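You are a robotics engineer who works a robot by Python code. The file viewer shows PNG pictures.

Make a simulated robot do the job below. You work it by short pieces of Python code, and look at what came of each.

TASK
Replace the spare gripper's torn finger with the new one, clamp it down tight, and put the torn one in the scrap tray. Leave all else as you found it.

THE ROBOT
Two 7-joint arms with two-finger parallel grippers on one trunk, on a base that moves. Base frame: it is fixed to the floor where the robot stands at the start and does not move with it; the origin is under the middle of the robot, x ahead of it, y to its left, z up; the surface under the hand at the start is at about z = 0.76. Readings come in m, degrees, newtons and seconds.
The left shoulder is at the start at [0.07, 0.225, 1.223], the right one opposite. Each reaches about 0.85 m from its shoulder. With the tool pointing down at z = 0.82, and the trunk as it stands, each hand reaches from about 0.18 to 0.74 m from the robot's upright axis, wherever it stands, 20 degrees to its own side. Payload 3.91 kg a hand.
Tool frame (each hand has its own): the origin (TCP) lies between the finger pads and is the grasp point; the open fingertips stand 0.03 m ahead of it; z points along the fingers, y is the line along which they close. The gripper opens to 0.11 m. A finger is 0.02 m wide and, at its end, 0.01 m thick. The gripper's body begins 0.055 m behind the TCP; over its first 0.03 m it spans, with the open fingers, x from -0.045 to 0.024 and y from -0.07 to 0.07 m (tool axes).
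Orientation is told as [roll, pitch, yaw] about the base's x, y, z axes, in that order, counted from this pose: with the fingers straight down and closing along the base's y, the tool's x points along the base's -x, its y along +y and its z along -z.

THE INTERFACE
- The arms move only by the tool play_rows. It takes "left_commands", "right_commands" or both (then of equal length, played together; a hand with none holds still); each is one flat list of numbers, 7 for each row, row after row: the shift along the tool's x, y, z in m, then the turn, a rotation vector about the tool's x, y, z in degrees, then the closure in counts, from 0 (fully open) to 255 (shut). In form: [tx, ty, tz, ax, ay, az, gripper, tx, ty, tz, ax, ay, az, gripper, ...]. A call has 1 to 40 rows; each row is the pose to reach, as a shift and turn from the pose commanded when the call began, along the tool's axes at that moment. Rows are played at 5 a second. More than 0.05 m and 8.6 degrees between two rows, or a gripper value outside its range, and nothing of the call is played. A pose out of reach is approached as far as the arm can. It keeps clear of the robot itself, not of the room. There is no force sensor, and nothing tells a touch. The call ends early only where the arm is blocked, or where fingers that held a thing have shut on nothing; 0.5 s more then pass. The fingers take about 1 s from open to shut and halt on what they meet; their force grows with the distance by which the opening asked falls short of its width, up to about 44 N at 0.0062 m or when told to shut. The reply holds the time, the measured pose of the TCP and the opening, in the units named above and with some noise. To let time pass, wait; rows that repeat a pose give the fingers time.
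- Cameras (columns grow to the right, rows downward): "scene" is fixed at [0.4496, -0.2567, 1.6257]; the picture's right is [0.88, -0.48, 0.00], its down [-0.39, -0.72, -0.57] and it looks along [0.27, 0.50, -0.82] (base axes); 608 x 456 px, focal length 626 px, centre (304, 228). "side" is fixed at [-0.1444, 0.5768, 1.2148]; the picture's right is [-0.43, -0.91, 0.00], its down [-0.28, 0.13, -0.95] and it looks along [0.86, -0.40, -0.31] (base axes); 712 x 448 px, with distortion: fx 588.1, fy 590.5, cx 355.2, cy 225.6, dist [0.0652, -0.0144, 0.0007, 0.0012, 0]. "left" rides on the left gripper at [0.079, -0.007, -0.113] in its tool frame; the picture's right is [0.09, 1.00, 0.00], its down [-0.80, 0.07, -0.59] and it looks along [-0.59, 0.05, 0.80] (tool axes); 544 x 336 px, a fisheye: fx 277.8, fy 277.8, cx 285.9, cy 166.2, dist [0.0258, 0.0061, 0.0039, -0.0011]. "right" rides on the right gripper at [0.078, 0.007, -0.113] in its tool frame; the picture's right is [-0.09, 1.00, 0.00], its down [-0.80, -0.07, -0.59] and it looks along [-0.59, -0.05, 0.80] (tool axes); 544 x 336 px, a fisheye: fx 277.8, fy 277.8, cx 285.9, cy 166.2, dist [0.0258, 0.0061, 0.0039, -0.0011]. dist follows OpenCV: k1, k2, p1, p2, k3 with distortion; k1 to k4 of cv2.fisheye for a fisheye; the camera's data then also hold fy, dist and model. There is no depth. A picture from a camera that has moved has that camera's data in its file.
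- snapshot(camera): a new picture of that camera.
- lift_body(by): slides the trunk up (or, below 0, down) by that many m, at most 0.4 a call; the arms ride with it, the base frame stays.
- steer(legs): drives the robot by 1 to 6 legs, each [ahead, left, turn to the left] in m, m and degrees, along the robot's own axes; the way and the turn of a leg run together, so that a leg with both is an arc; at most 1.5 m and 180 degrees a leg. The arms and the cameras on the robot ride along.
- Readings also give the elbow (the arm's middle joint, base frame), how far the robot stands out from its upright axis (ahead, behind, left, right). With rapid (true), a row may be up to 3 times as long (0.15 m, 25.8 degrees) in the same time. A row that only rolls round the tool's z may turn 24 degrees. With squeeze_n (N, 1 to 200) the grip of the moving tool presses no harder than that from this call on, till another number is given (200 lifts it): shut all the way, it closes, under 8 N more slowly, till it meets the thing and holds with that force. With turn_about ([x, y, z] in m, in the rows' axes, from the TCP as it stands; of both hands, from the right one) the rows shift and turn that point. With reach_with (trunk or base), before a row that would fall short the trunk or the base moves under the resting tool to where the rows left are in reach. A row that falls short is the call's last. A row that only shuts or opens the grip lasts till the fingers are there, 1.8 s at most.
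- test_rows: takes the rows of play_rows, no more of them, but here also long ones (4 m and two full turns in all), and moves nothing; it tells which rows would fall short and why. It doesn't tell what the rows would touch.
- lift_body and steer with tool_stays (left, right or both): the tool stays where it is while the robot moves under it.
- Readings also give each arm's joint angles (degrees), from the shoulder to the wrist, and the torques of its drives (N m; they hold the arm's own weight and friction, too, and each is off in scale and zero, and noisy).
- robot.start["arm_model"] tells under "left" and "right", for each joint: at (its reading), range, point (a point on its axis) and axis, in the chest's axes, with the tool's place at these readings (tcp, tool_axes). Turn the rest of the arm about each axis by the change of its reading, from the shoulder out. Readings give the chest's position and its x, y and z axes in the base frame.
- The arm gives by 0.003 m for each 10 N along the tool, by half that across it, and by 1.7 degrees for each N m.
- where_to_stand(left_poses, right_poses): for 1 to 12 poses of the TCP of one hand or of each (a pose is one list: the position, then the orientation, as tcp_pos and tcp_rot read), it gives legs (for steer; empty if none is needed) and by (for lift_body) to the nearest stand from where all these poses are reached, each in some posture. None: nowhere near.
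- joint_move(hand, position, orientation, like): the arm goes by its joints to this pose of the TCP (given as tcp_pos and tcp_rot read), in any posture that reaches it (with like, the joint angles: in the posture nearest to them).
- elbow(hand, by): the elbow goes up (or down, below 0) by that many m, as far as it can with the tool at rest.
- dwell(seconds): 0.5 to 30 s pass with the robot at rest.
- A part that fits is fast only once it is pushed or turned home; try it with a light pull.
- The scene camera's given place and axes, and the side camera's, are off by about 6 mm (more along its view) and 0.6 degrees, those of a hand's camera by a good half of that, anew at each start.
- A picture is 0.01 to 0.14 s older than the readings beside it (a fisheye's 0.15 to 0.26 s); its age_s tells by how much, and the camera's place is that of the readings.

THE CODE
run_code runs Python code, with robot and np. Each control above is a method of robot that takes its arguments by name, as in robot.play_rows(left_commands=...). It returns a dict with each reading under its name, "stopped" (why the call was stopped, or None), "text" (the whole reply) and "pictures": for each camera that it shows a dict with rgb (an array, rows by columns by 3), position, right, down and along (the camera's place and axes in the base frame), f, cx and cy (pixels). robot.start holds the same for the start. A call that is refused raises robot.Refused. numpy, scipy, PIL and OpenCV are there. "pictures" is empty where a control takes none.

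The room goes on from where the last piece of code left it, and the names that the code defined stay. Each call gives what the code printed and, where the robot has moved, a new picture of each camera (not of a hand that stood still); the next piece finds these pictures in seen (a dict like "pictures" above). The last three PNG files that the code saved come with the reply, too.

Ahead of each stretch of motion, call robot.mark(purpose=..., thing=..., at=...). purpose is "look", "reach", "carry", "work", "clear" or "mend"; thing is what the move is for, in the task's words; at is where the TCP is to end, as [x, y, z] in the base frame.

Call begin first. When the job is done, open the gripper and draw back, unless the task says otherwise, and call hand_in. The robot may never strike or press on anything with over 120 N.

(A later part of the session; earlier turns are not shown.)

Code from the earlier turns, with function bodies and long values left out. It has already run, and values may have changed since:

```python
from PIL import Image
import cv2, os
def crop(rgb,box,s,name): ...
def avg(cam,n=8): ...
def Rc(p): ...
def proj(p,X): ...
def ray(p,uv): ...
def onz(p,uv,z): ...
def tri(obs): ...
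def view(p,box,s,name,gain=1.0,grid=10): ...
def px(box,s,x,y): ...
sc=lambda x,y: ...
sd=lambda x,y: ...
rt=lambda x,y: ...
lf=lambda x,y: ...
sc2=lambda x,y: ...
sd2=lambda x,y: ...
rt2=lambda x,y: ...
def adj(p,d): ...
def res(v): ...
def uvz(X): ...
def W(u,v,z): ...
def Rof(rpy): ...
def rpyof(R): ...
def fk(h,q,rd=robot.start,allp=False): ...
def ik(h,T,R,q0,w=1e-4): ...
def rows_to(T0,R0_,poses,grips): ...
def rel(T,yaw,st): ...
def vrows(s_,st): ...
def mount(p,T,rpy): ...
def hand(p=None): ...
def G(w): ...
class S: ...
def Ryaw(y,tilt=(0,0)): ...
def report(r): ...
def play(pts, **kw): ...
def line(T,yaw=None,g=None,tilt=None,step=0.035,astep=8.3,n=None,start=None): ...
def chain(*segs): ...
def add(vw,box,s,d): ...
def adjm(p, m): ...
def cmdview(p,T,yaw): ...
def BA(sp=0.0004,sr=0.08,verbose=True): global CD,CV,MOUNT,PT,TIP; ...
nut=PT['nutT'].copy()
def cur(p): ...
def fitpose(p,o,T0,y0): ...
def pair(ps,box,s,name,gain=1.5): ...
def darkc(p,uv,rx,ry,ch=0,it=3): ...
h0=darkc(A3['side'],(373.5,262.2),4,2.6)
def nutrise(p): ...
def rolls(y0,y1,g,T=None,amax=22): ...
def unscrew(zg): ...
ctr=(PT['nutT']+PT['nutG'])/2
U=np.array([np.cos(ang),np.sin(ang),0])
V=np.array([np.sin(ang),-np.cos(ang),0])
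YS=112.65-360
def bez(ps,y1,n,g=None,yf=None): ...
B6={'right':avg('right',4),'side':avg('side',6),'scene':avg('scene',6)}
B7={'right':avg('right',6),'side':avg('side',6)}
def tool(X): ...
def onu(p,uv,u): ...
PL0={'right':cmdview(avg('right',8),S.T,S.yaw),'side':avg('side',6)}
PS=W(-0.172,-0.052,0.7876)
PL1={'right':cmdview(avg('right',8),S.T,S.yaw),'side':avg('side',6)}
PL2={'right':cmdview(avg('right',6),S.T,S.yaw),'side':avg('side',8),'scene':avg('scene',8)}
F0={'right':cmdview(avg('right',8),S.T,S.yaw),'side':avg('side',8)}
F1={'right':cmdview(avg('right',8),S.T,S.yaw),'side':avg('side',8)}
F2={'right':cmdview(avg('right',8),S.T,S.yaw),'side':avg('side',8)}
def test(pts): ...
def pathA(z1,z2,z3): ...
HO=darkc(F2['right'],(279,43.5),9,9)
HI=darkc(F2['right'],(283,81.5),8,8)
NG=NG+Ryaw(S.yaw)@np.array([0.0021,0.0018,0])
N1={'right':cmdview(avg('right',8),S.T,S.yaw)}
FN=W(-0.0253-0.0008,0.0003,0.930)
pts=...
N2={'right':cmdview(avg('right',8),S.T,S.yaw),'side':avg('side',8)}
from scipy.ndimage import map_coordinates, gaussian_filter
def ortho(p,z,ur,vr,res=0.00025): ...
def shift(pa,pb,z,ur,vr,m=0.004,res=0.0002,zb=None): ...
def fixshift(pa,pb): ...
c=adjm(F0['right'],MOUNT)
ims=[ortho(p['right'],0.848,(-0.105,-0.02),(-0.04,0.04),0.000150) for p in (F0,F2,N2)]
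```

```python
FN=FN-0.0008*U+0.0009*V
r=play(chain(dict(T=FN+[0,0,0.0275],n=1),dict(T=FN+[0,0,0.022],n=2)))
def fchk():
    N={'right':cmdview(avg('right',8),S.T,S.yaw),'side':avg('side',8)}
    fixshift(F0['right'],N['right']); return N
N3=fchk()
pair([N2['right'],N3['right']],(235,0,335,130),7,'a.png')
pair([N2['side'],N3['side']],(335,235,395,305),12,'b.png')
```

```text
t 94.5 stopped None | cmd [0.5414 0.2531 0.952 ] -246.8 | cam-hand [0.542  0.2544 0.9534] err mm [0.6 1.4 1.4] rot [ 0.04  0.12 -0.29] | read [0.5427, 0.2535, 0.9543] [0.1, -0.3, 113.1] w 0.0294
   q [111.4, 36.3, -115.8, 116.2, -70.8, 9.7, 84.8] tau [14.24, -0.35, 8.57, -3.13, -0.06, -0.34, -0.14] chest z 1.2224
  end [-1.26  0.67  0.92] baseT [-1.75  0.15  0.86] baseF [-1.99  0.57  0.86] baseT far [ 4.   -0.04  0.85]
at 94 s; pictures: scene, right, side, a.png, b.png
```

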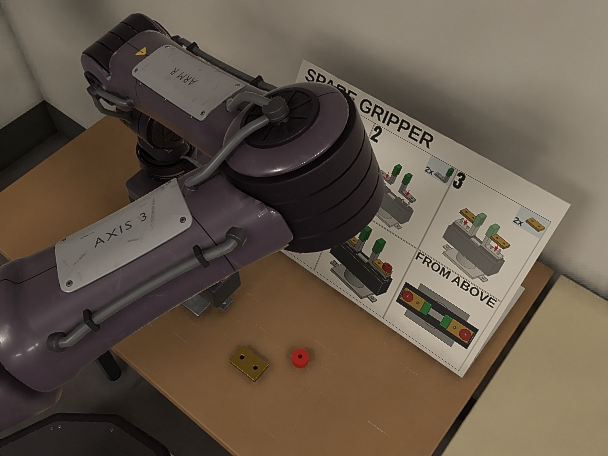

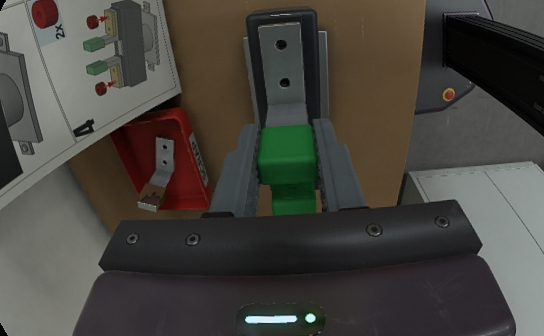

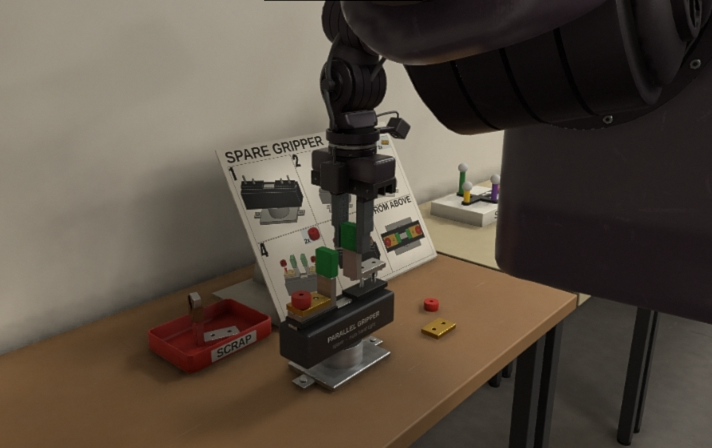

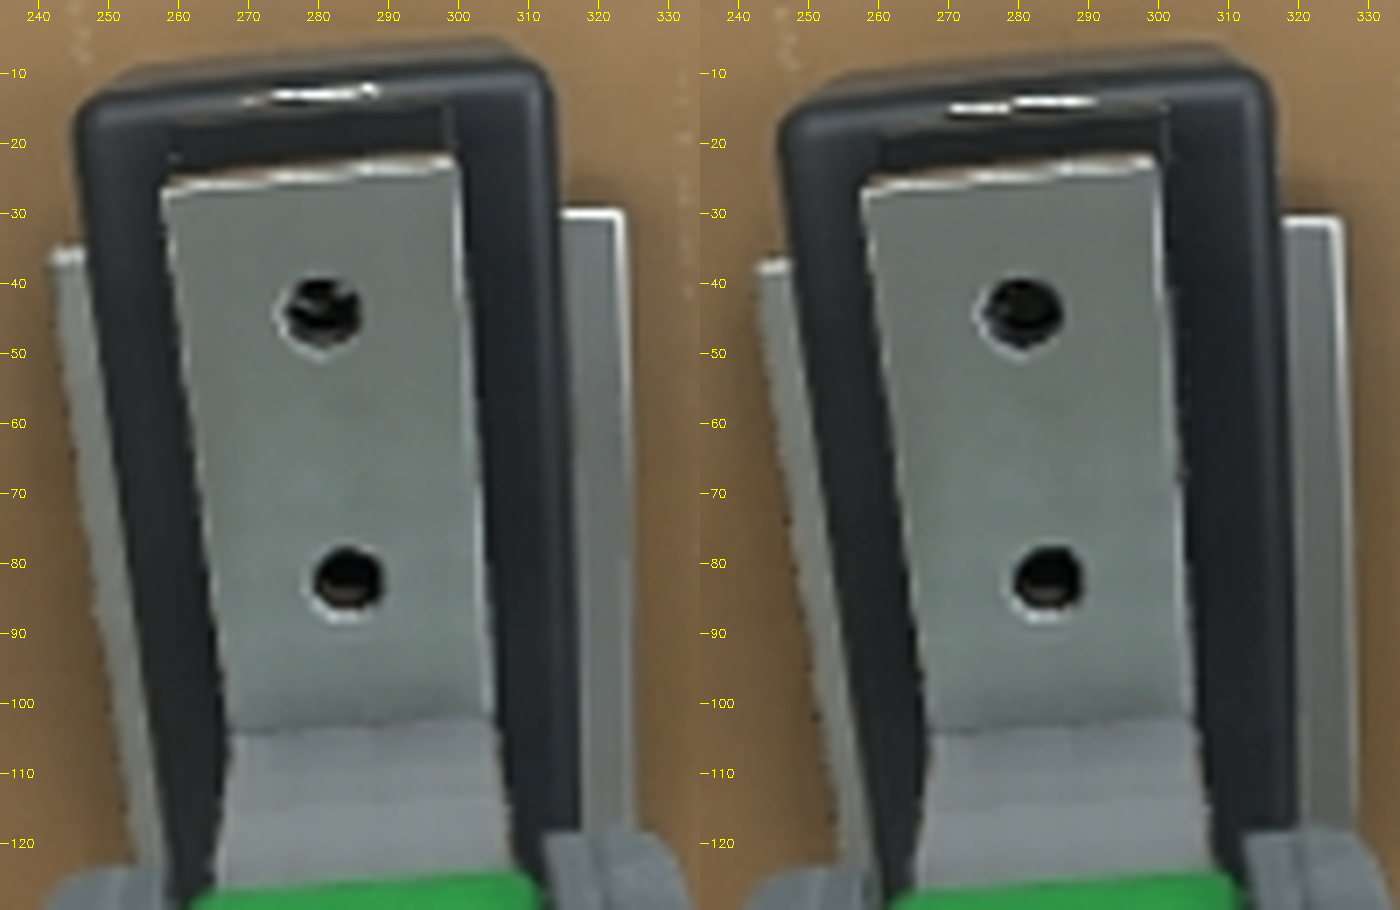

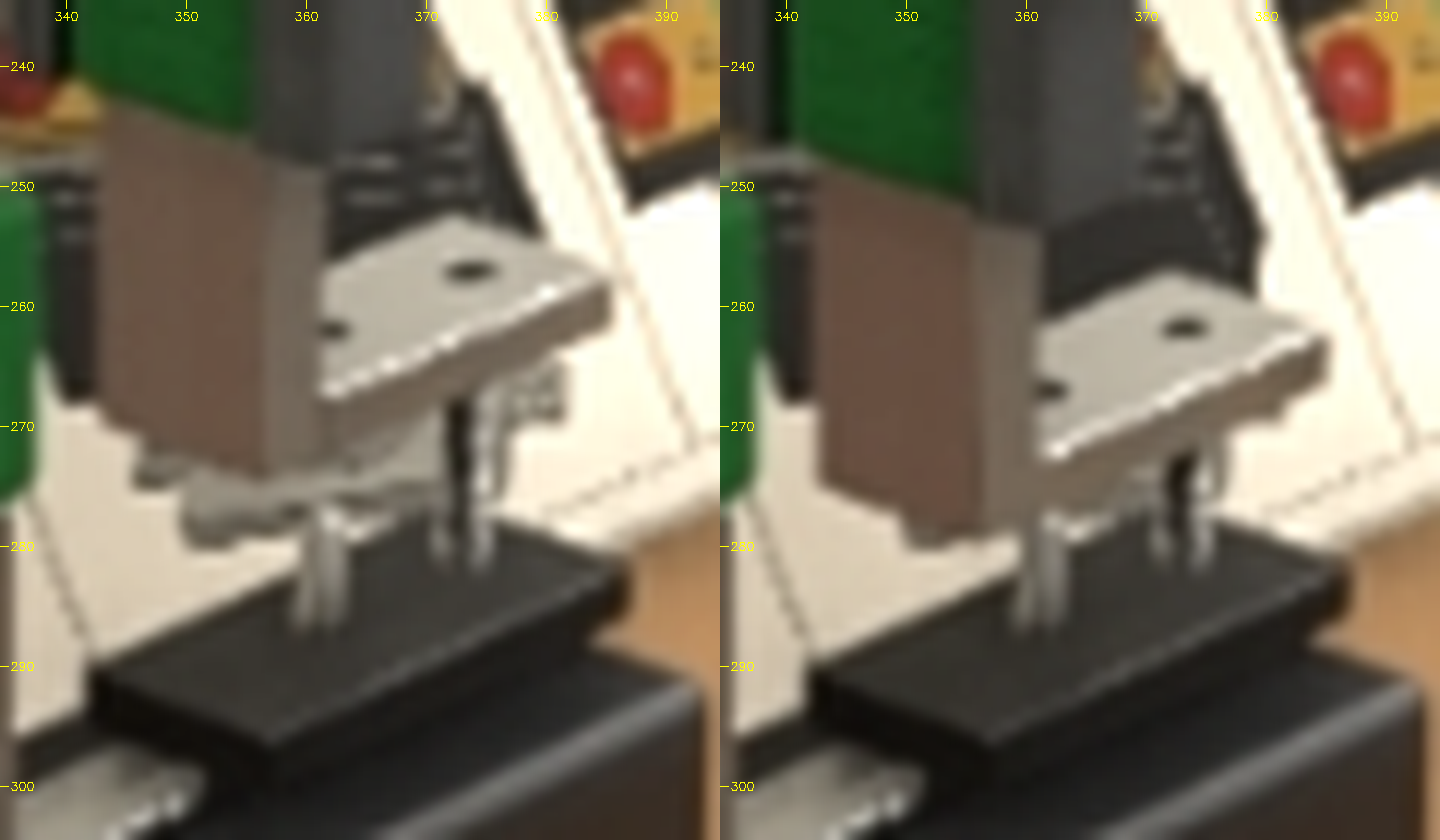

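```python
FN=FN-0.0003*V
r=play(chain(dict(T=FN+[0,0,0.0115],n=3)))
if r['right_joint torques'][0]>12.3 and r['right_tcp_pos'][2]-S.T[2]<0.0042:
    r=play(chain(dict(T=FN+[0,0,0.002],n=2),dict(T=FN+[0,0,-0.002],n=2)))
N4=fchk()
pair([F1['right'],N4['right']],(235,0,335,130),7,'a.png')
pair([F1['side'],N4['side']],(335,235,395,305),12,'b.png')
```

```text
t 95.6 stopped None | cmd [0.5411 0.2529 0.9415] -246.8 | cam-hand [0.542  0.254  0.9422] err mm [0.9 1.  0.7] rot [ 0.1   0.21 -0.33] | read [0.5432, 0.2549, 0.9434] [0.2, -0.3, 113.0] w 0.0294
   q [109.9, 36.0, -116.4, 115.5, -70.0, 8.4, 84.5] tau [14.31, -0.7, 8.58, -2.79, -0.08, -0.75, -0.07] chest z 1.2225
t 96.7 stopped None | cmd [0.5411 0.2529 0.928 ] -246.8 | cam-hand [0.5414 0.2535 0.9312] err mm [0.3 0.6 3.2] rot [ 0.21  0.02 -0.22] | read [0.5428, 0.2537, 0.9316] [0.0, -0.1, 113.1] w 0.0294
   q [108.5, 35.8, -117.0, 115.1, -69.0, 6.7, 84.1] tau [12.25, 0.21, 6.68, -2.81, -0.1, -0.66, -0.14] chest z 1.2232
  end [-1.12  0.07  0.96] baseT [-1.98 -0.44  0.88] baseF [-1.74 -0.17  0.88] baseT far [-4.    0.    0.83]
at 97 s; pictures: scene, right, side, a.png, b.png
```

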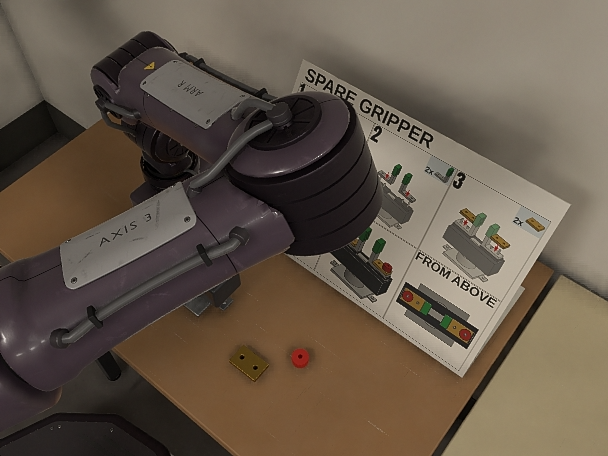

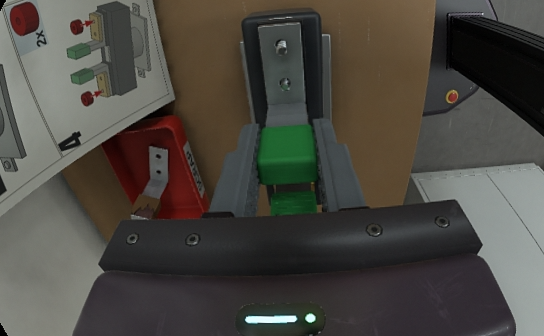

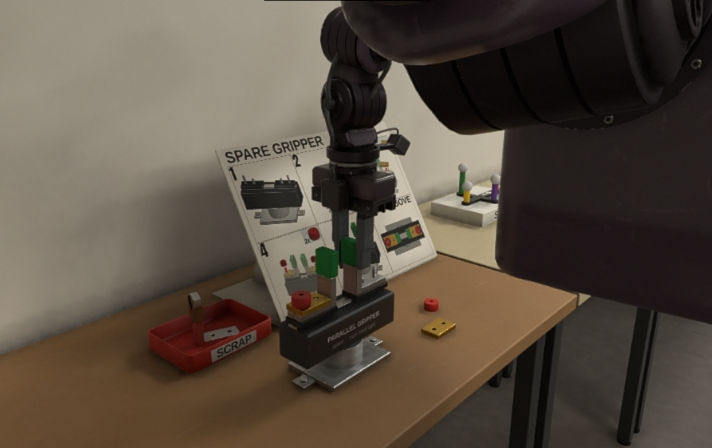

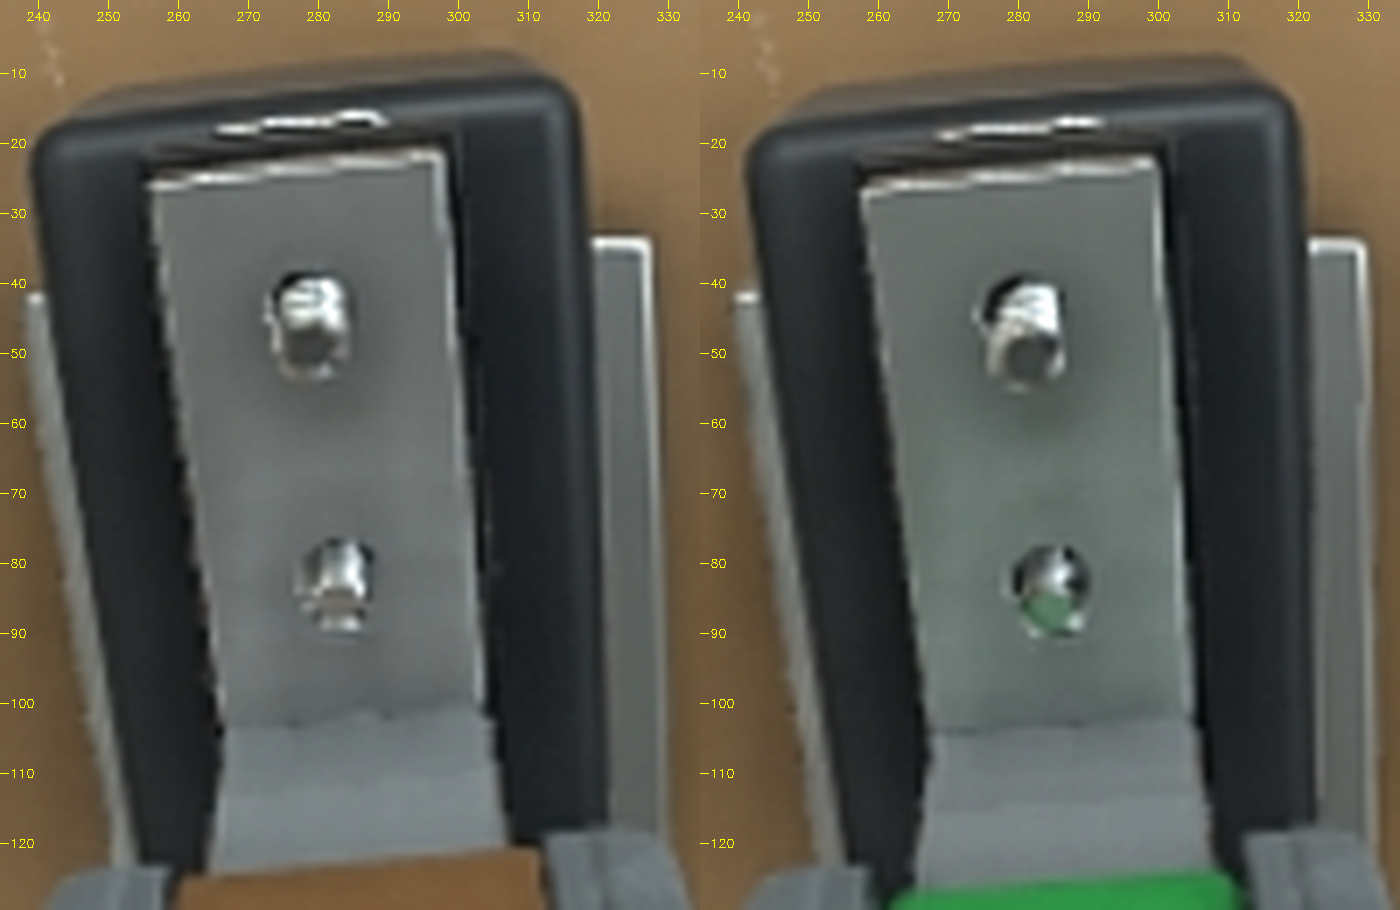

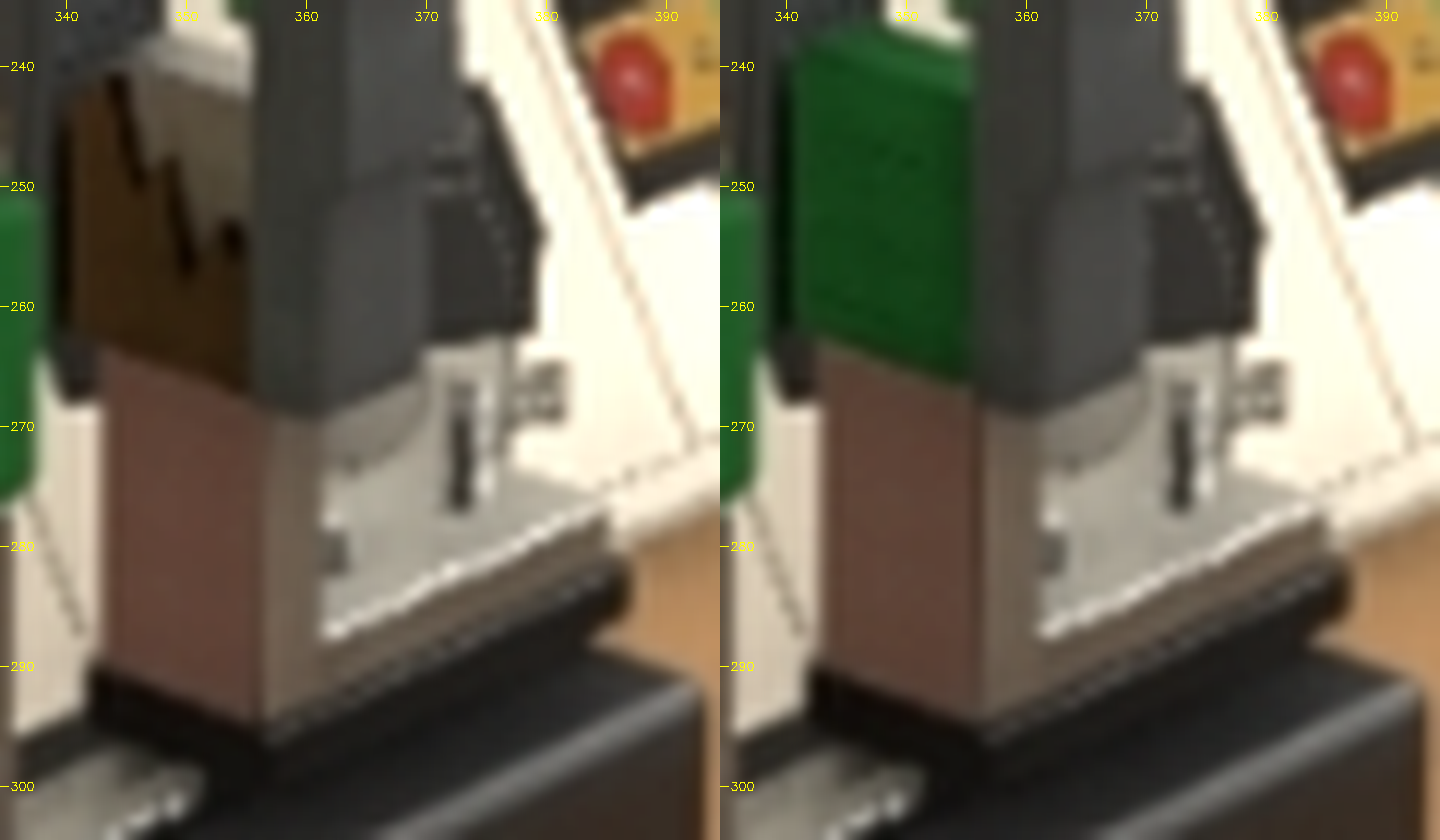

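```python
robot.mark(purpose='clear',thing='new finger',at=list(map(float,W(-0.062,0,0.94))))
play(chain(dict(T=S.T,g=G(0.046),n=1),dict(T=W(-0.062,0,0.94),n=1)))
robot.mark(purpose='reach',thing='clamp plate',at=list(map(float,PS)))
r=play(chain(dict(T=W(-0.10,-0.003,0.94),n=1),dict(T=W(-0.138,-0.024,0.925),yaw=YS,n=1),dict(T=W(-0.162,-0.044,0.89),n=1),dict(T=PS+[0,0,0.06],n=1),dict(T=PS+[0,0,0.022],n=1),dict(T=PS+[0,0,0.005],n=1),dict(T=PS+[0,0,0.0008],n=1),dict(T=PS+[0,0,0.0003],n=1)))
Q0={'right':cmdview(avg('right',6),S.T,S.yaw),'side':avg('side',8)}
pair([PL1['right'],Q0['right']],(225,80,345,200),6,'a.png')
pair([PL2['side'],Q0['side']],(335,235,395,305),12,'b.png')
```

```text
t 98.8 stopped None | cmd [0.5538 0.2202 0.94  ] -246.8 | cam-hand [0.5553 0.2201 0.9407] err mm [ 1.5 -0.1  0.7] rot [ 0.16  0.01 -0.2 ] | read [0.5569, 0.2208, 0.9415] [0.0, -0.1, 113.1] w 0.0463
   q [110.7, 42.7, -118.0, 118.3, -70.7, 6.7, 80.1] tau [13.84, -0.8, 8.37, -2.3, -0.25, 0.0, -0.07] chest z 1.223
t 101.1 stopped None | cmd [0.5482 0.0987 0.7879] -247.3 | cam-hand [0.5498 0.1013 0.7913] err mm [1.6 2.6 3.4] rot [ 0.02  0.04 -0.2 ] | read [0.5503, 0.1016, 0.7921] [0.0, -0.1, 112.5] w 0.0463
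   q [87.9, 62.5, -123.9, 117.0, -57.5, -16.4, 57.6] tau [10.33, 0.1, 7.2, 0.95, -0.28, -0.06, -0.03] chest z 1.2225
at 101 s; pictures: scene, right, side, a.png, b.png
```

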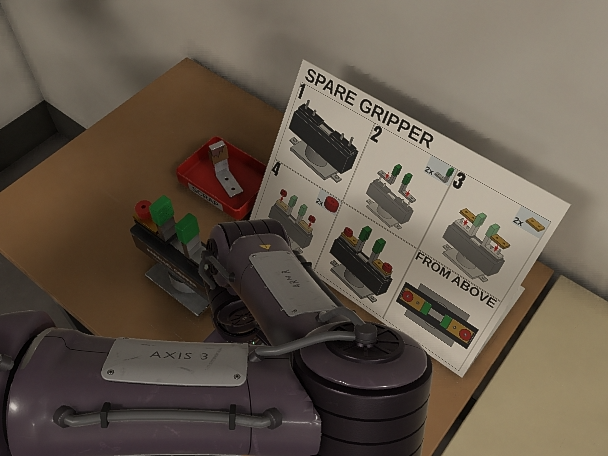

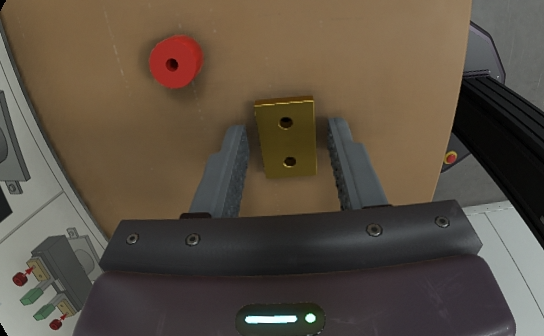

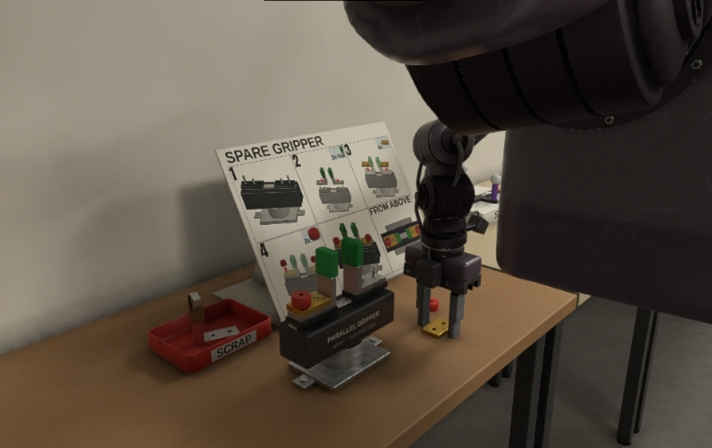

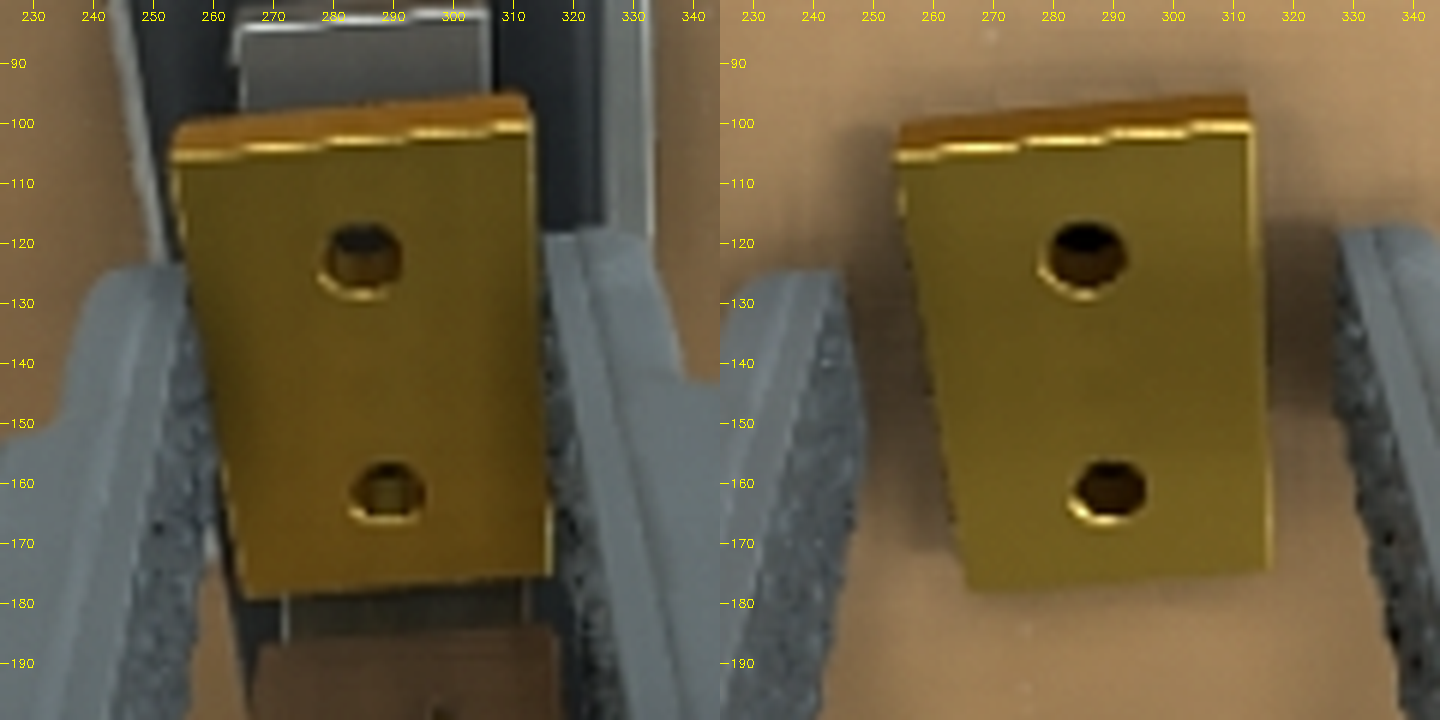

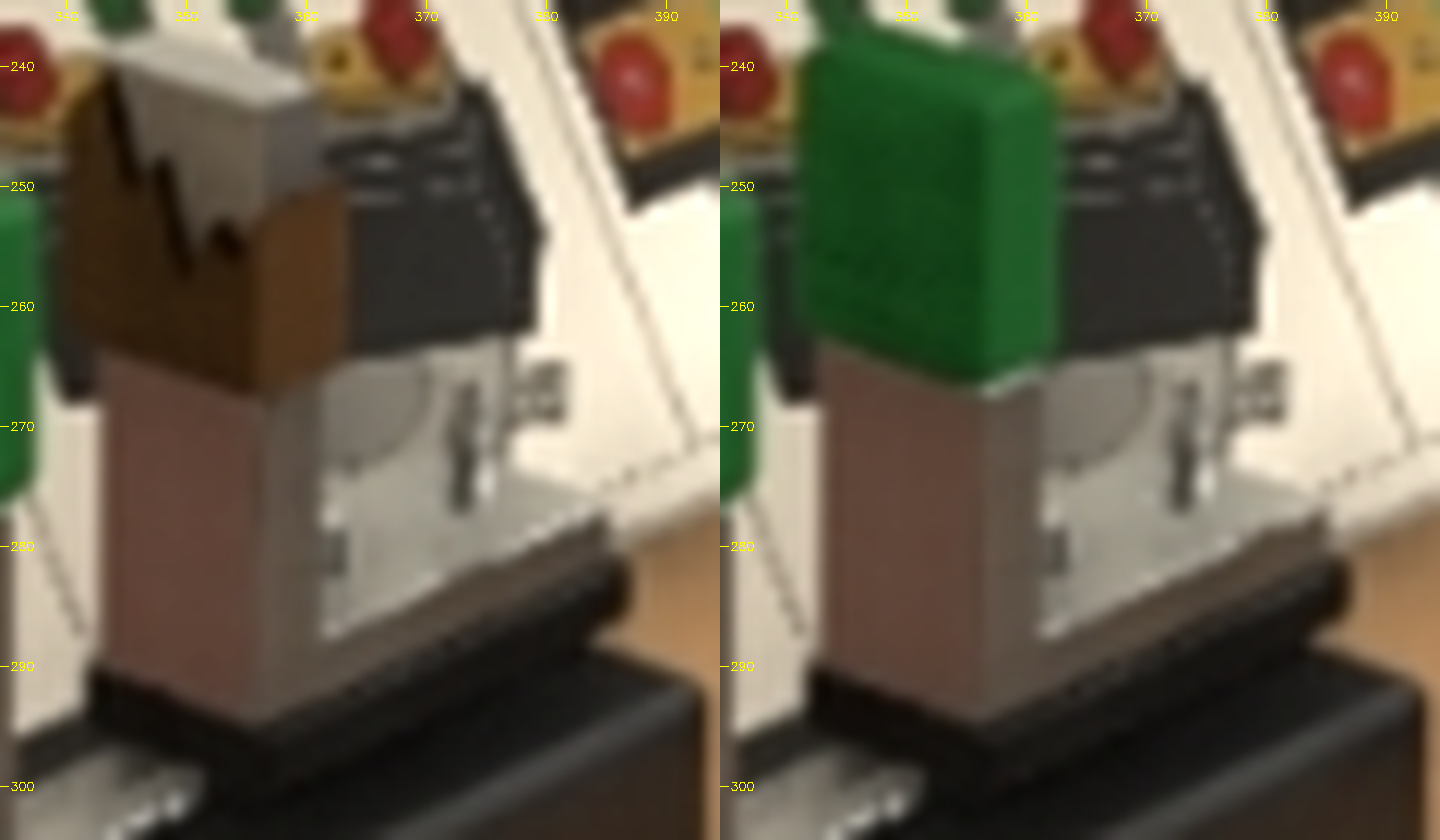

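```python
play(line(S.T,g=255,n=1))
PN=W(-0.0603,0.0006,0.8958)
robot.mark(purpose='carry',thing='clamp plate',at=list(map(float,PN)))
r=play(chain(dict(T=PS+[0,0,0.025],n=1),dict(T=PS+[0,0,0.07],n=1),dict(T=W(-0.165,-0.042,0.9),n=1),dict(T=W(-0.14,-0.022,0.926),n=1),dict(T=W(-0.105,-0.004,0.93),n=1),dict(T=W(-0.076,0.0006,0.926),n=1),dict(T=W(-0.064,0.0006,0.921),n=1),dict(T=PN+[0,0,0.0225],n=1),dict(T=PN+[0,0,0.0215],n=1)))
Q1={'right':cmdview(avg('right',8),S.T,S.yaw),'side':avg('side',8)}
for nm,p in (('B7',B7),('PL1',PL1),('Q1',Q1)):
    print(nm); fixshift(PL0['right'],p['right'])
def plshift(p):
    return shift(PL0['right'],p,0.8728,(-0.089,-0.033),(-0.019,0.019),zb=p['T'][2]-0.0230)
print('plate',plshift(PL1['right']),plshift(Q1['right']))
pair([PL1['right'],Q1['right']],(225,45,345,200),6,'a.png')
pair([PL1['side'],Q1['side']],(335,235,395,305),12,'b.png')
```

```text
t 102.1 stopped None | cmd [0.5482 0.0987 0.7879] -247.3 | cam-hand [0.5498 0.1014 0.7909] err mm [1.6 2.8 3. ] rot [-0.02  0.13 -0.18] | read [0.5503, 0.1017, 0.7917] [0.1, -0.1, 112.5] w 0.0312
   q [87.9, 62.4, -123.9, 116.9, -57.5, -16.3, 57.6] tau [10.11, 0.81, 6.85, 0.87, -0.17, -0.07, -0.05] chest z 1.2225
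t 104.1 stopped None | cmd [0.5537 0.222  0.9173] -247.3 | cam-hand [0.555  0.2253 0.9191] err mm [1.3 3.3 1.8] rot [-0.15  0.15 -0.22] | read [0.5554, 0.225, 0.9207] [0.1, 0.0, 112.5] w 0.0312
   q [103.7, 42.8, -113.8, 116.1, -72.7, 2.7, 79.1] tau [13.82, -0.93, 8.6, -1.75, -0.14, -0.16, -0.05] chest z 1.2225
B7
  end [-1.05  0.95  0.72] baseT [-0.9   1.17  0.88] baseF [-0.64  0.47  0.9 ] baseT far [-4.    1.51  0.65]
PL1
  end [ 0.39 -0.74  0.76] baseT [ 0.44 -1.36  0.8 ] baseF [ 0.32 -2.06  0.83] baseT far [ 0.18 -1.14  0.79]
Q1
  end [-0.06 -2.09  0.72] baseT [-0.1  -2.06  0.75] baseF [-2.83 -4.    0.43] baseT far [ 1.85 -0.78  0.69]
plate [ 0.15 -0.67  0.51] [-1.75 -0.24  0.22]
at 104 s; pictures: scene, right, side, a.png, b.png
```

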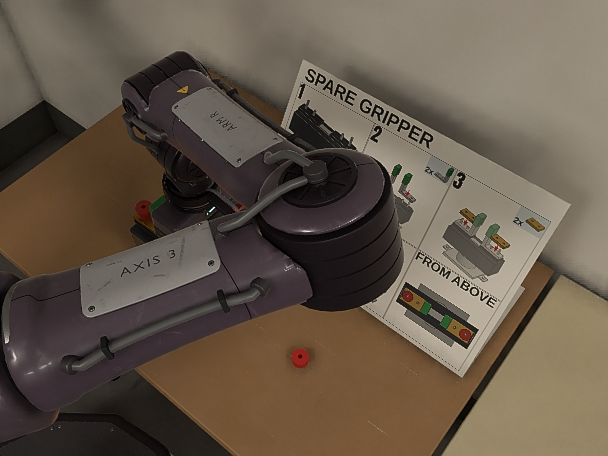

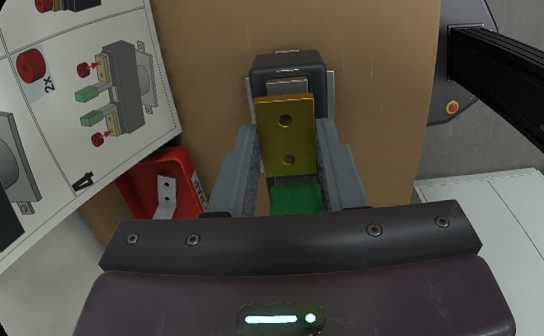

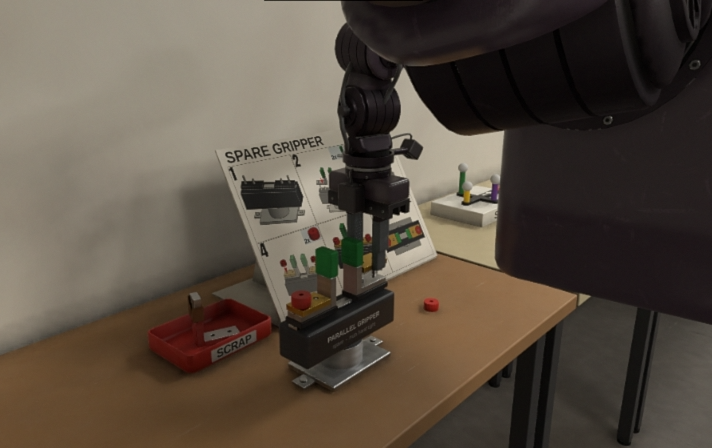

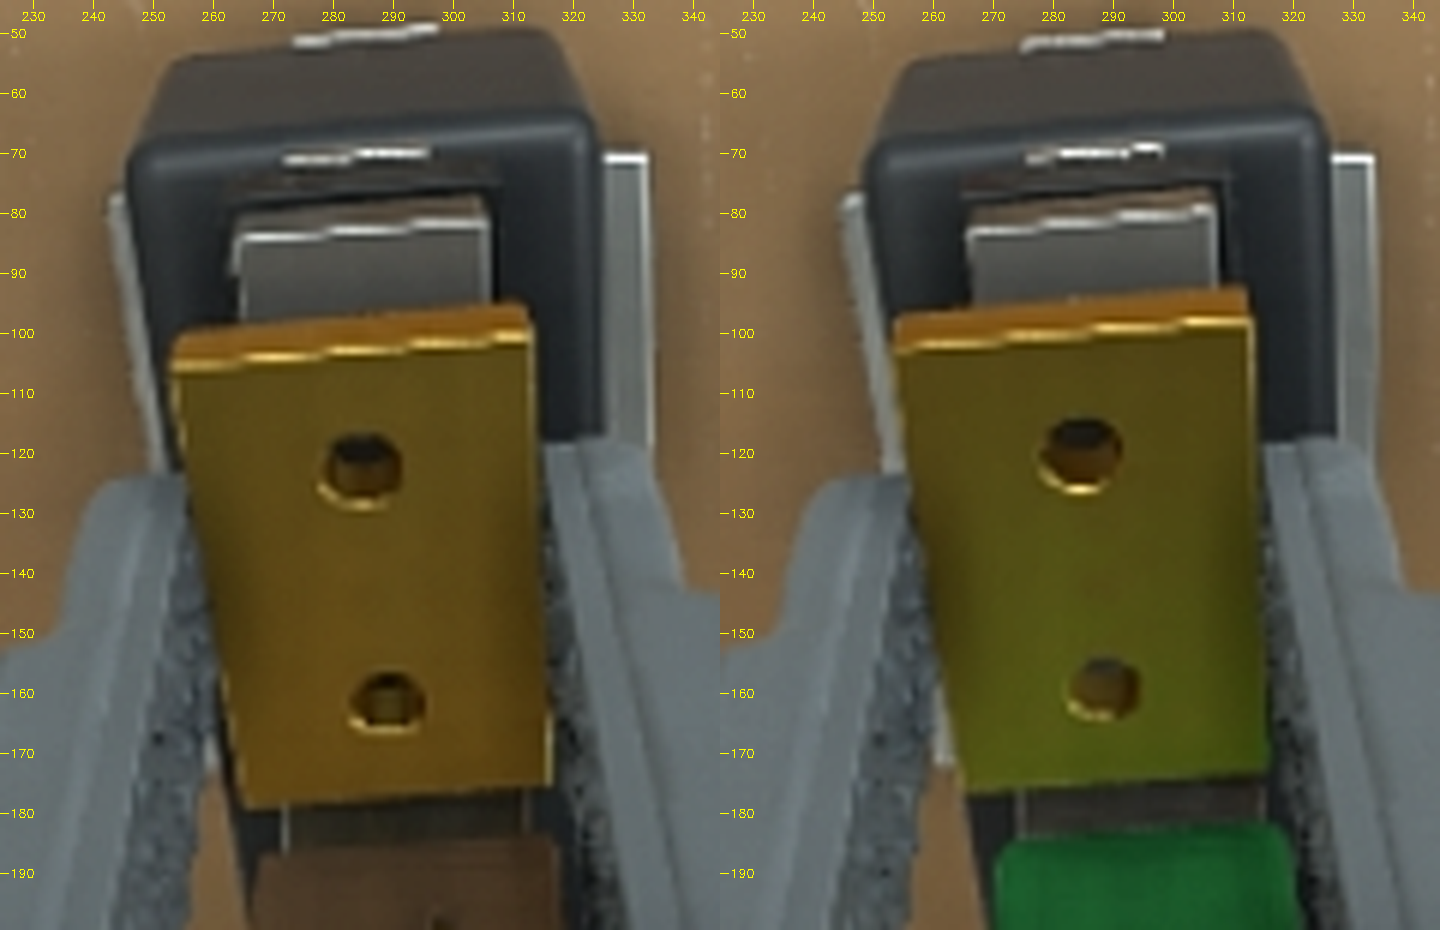

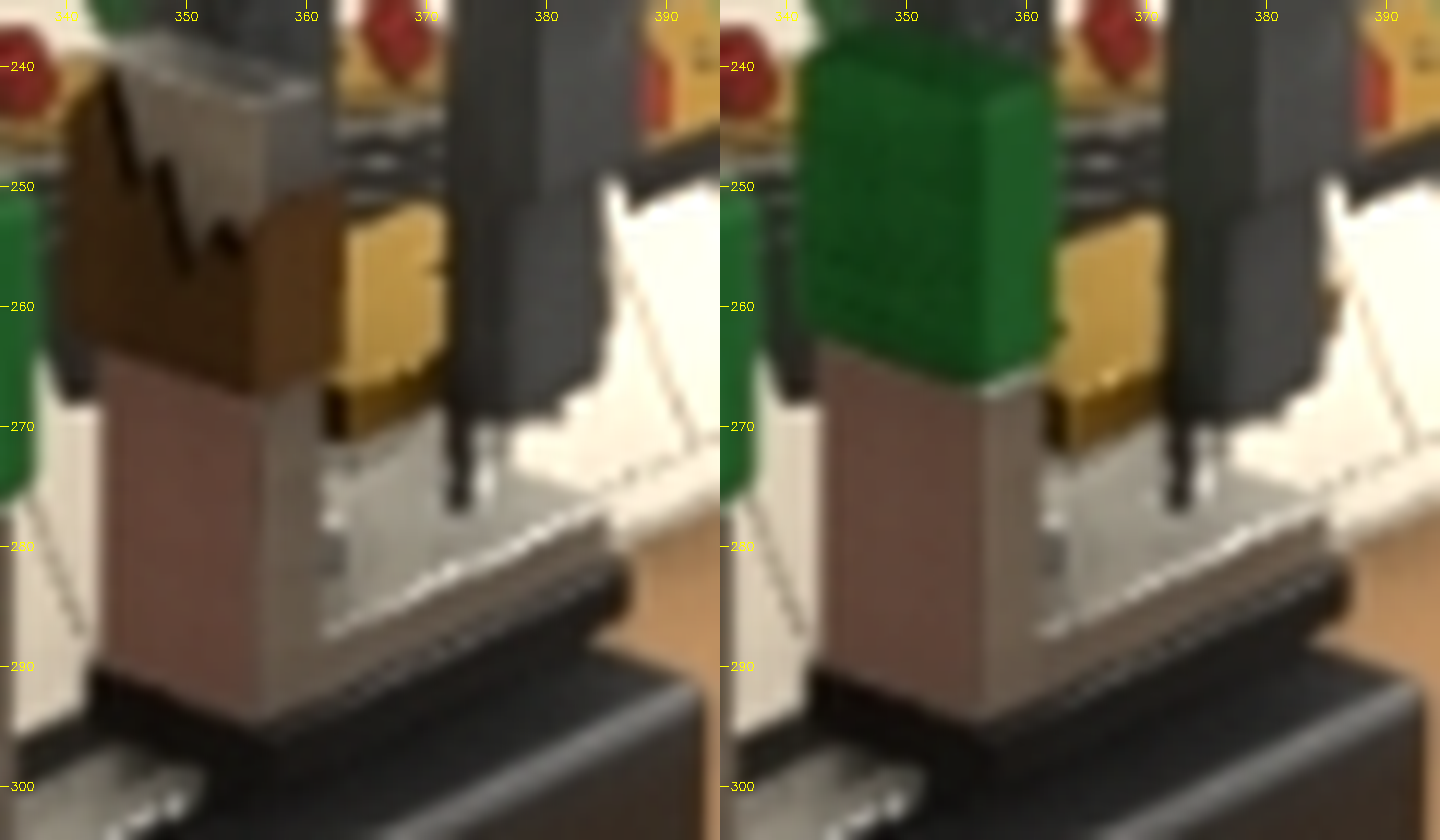

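```python
r=robot.dwell(seconds=0.6); report(r)
Q2={'right':cmdview(avg('right',8),S.T,S.yaw),'side':avg('side',10)}
fixshift(PL0['right'],Q2['right']); fixshift(Q1['right'],Q2['right']); fixshift(B7['right'],Q2['right'])
pair([PL0['right'],Q2['right']],(235,55,335,190),8,'a.png')
pair([B6['side'],Q2['side']],(345,245,395,300),15,'b.png')
```

```text
t 104.7 stopped None | cmd [0.5537 0.222  0.9173] -247.3 | cam-hand [0.5552 0.2252 0.9192] err mm [1.5 3.2 1.9] rot [-0.15  0.12 -0.19] | read [0.5556, 0.2249, 0.9208] [0.1, 0.0, 112.5] w 0.0312
   q [103.7, 42.9, -113.8, 116.1, -72.7, 2.7, 79.1] tau [14.53, -0.15, 8.64, -1.55, -0.22, -0.07, -0.07] chest z 1.2225
  end [-1.13 -1.1   0.72] baseT [-1.22 -0.91  0.85] baseF [-4.   -3.12  0.83] baseT far [ 2.63 -0.91  0.8 ]
  end [-1.04  1.14  0.91] baseT [-1.19  1.11  0.95] baseF [-2.99  0.96  0.7 ] baseT far [-0.03 -0.05  0.84]
  end [-0.38 -2.29  0.83] baseT [-0.39 -2.1   0.92] baseF [ 0.1  -3.61  0.89] baseT far [ 4.   -2.29  0.6 ]
at 105 s; pictures: scene, side, a.png, b.png
```

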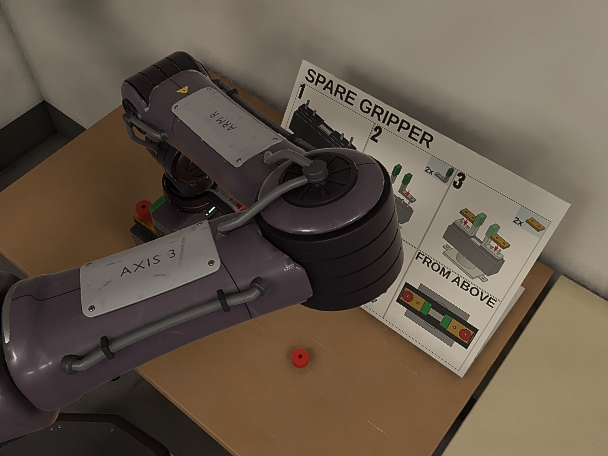

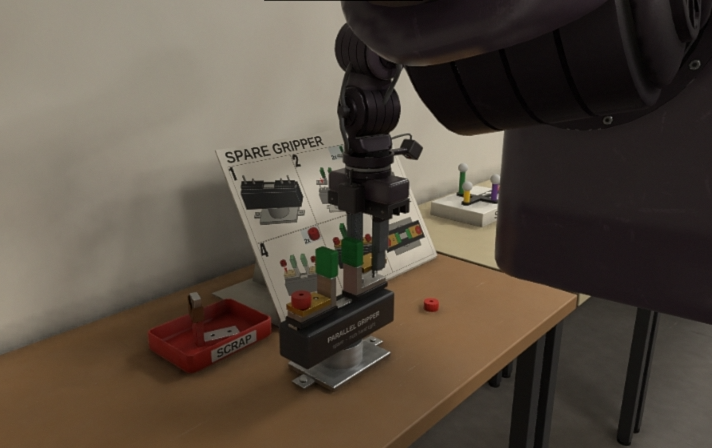

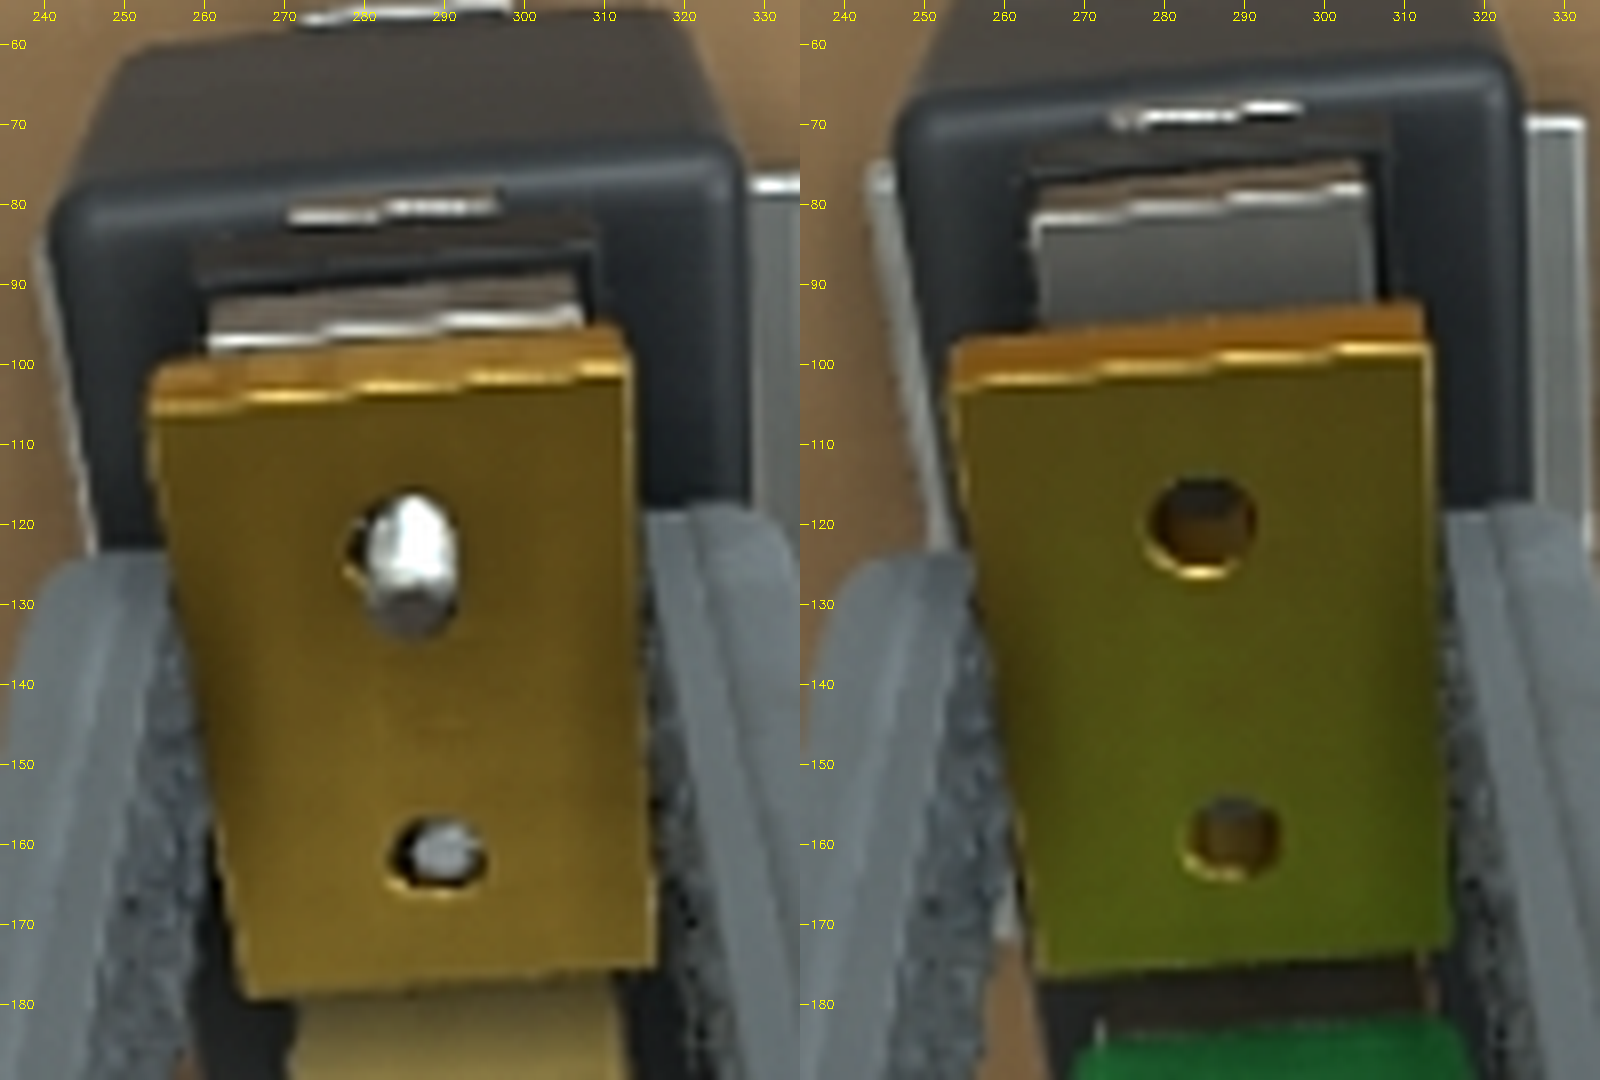

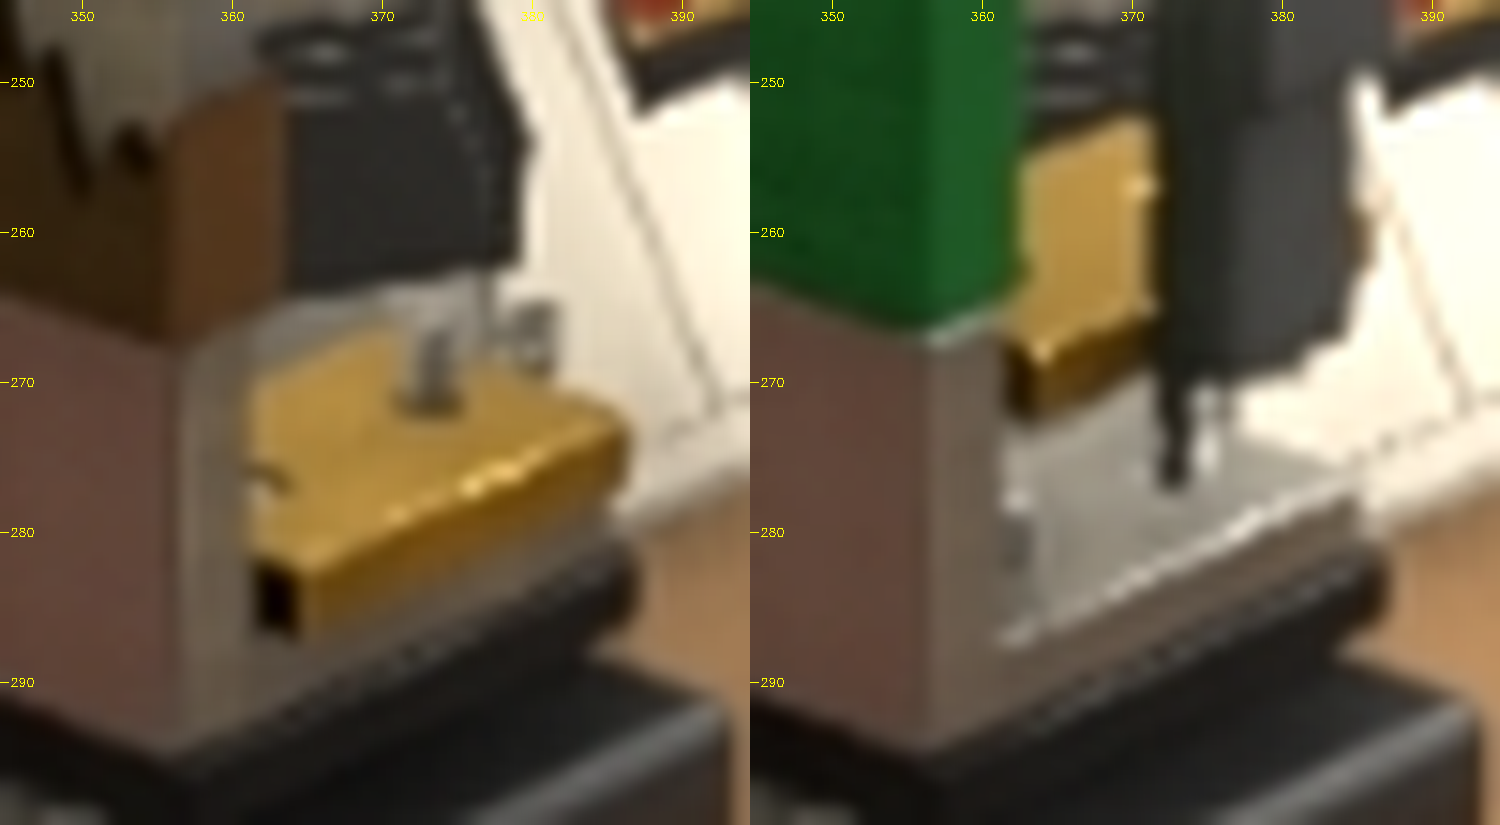

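```python
PN=W(-0.0603,-0.0006,0.8958)
r=play(chain(dict(T=PN+[0,0,0.0198],n=1),dict(T=PN+[0,0,0.0135],n=2)))
if r['right_joint torques'][0]>12.3 and r['right_tcp_pos'][2]-S.T[2]<0.005:
    r=play(chain(dict(T=PN+[0,0,0.005],n=3),dict(T=PN+[0,0,-0.0005],n=2)))
Q3={'right':cmdview(avg('right',8),S.T,S.yaw),'side':avg('side',10)}
pair([PL0['right'],Q3['right']],(235,55,335,190),8,'a.png')
pair([PL0['side'],Q3['side']],(345,245,395,300),15,'b.png')
```

```text
t 105.6 stopped None | cmd [0.5526 0.2215 0.9093] -247.3 | cam-hand [0.5542 0.2239 0.9119] err mm [1.6 2.4 2.6] rot [-0.06  0.06 -0.14] | read [0.5544, 0.224, 0.9115] [0.1, 0.0, 112.5] w 0.0312
   q [102.7, 42.8, -114.2, 116.1, -72.0, 1.5, 79.1] tau [13.64, 0.08, 8.45, -1.13, -0.21, -0.17, -0.11] chest z 1.2225
t 106.8 stopped None | cmd [0.5526 0.2215 0.8953] -247.3 | cam-hand [0.5528 0.2231 0.8979] err mm [0.2 1.6 2.6] rot [-0.03  0.03 -0.17] | read [0.5547, 0.224, 0.8984] [0.0, 0.0, 112.5] w 0.0312
   q [101.0, 42.6, -114.9, 115.3, -70.7, -0.2, 78.6] tau [13.38, -0.06, 7.74, -0.92, -0.48, 0.26, -0.08] chest z 1.2223
at 107 s; pictures: scene, right, side, a.png, b.png
```

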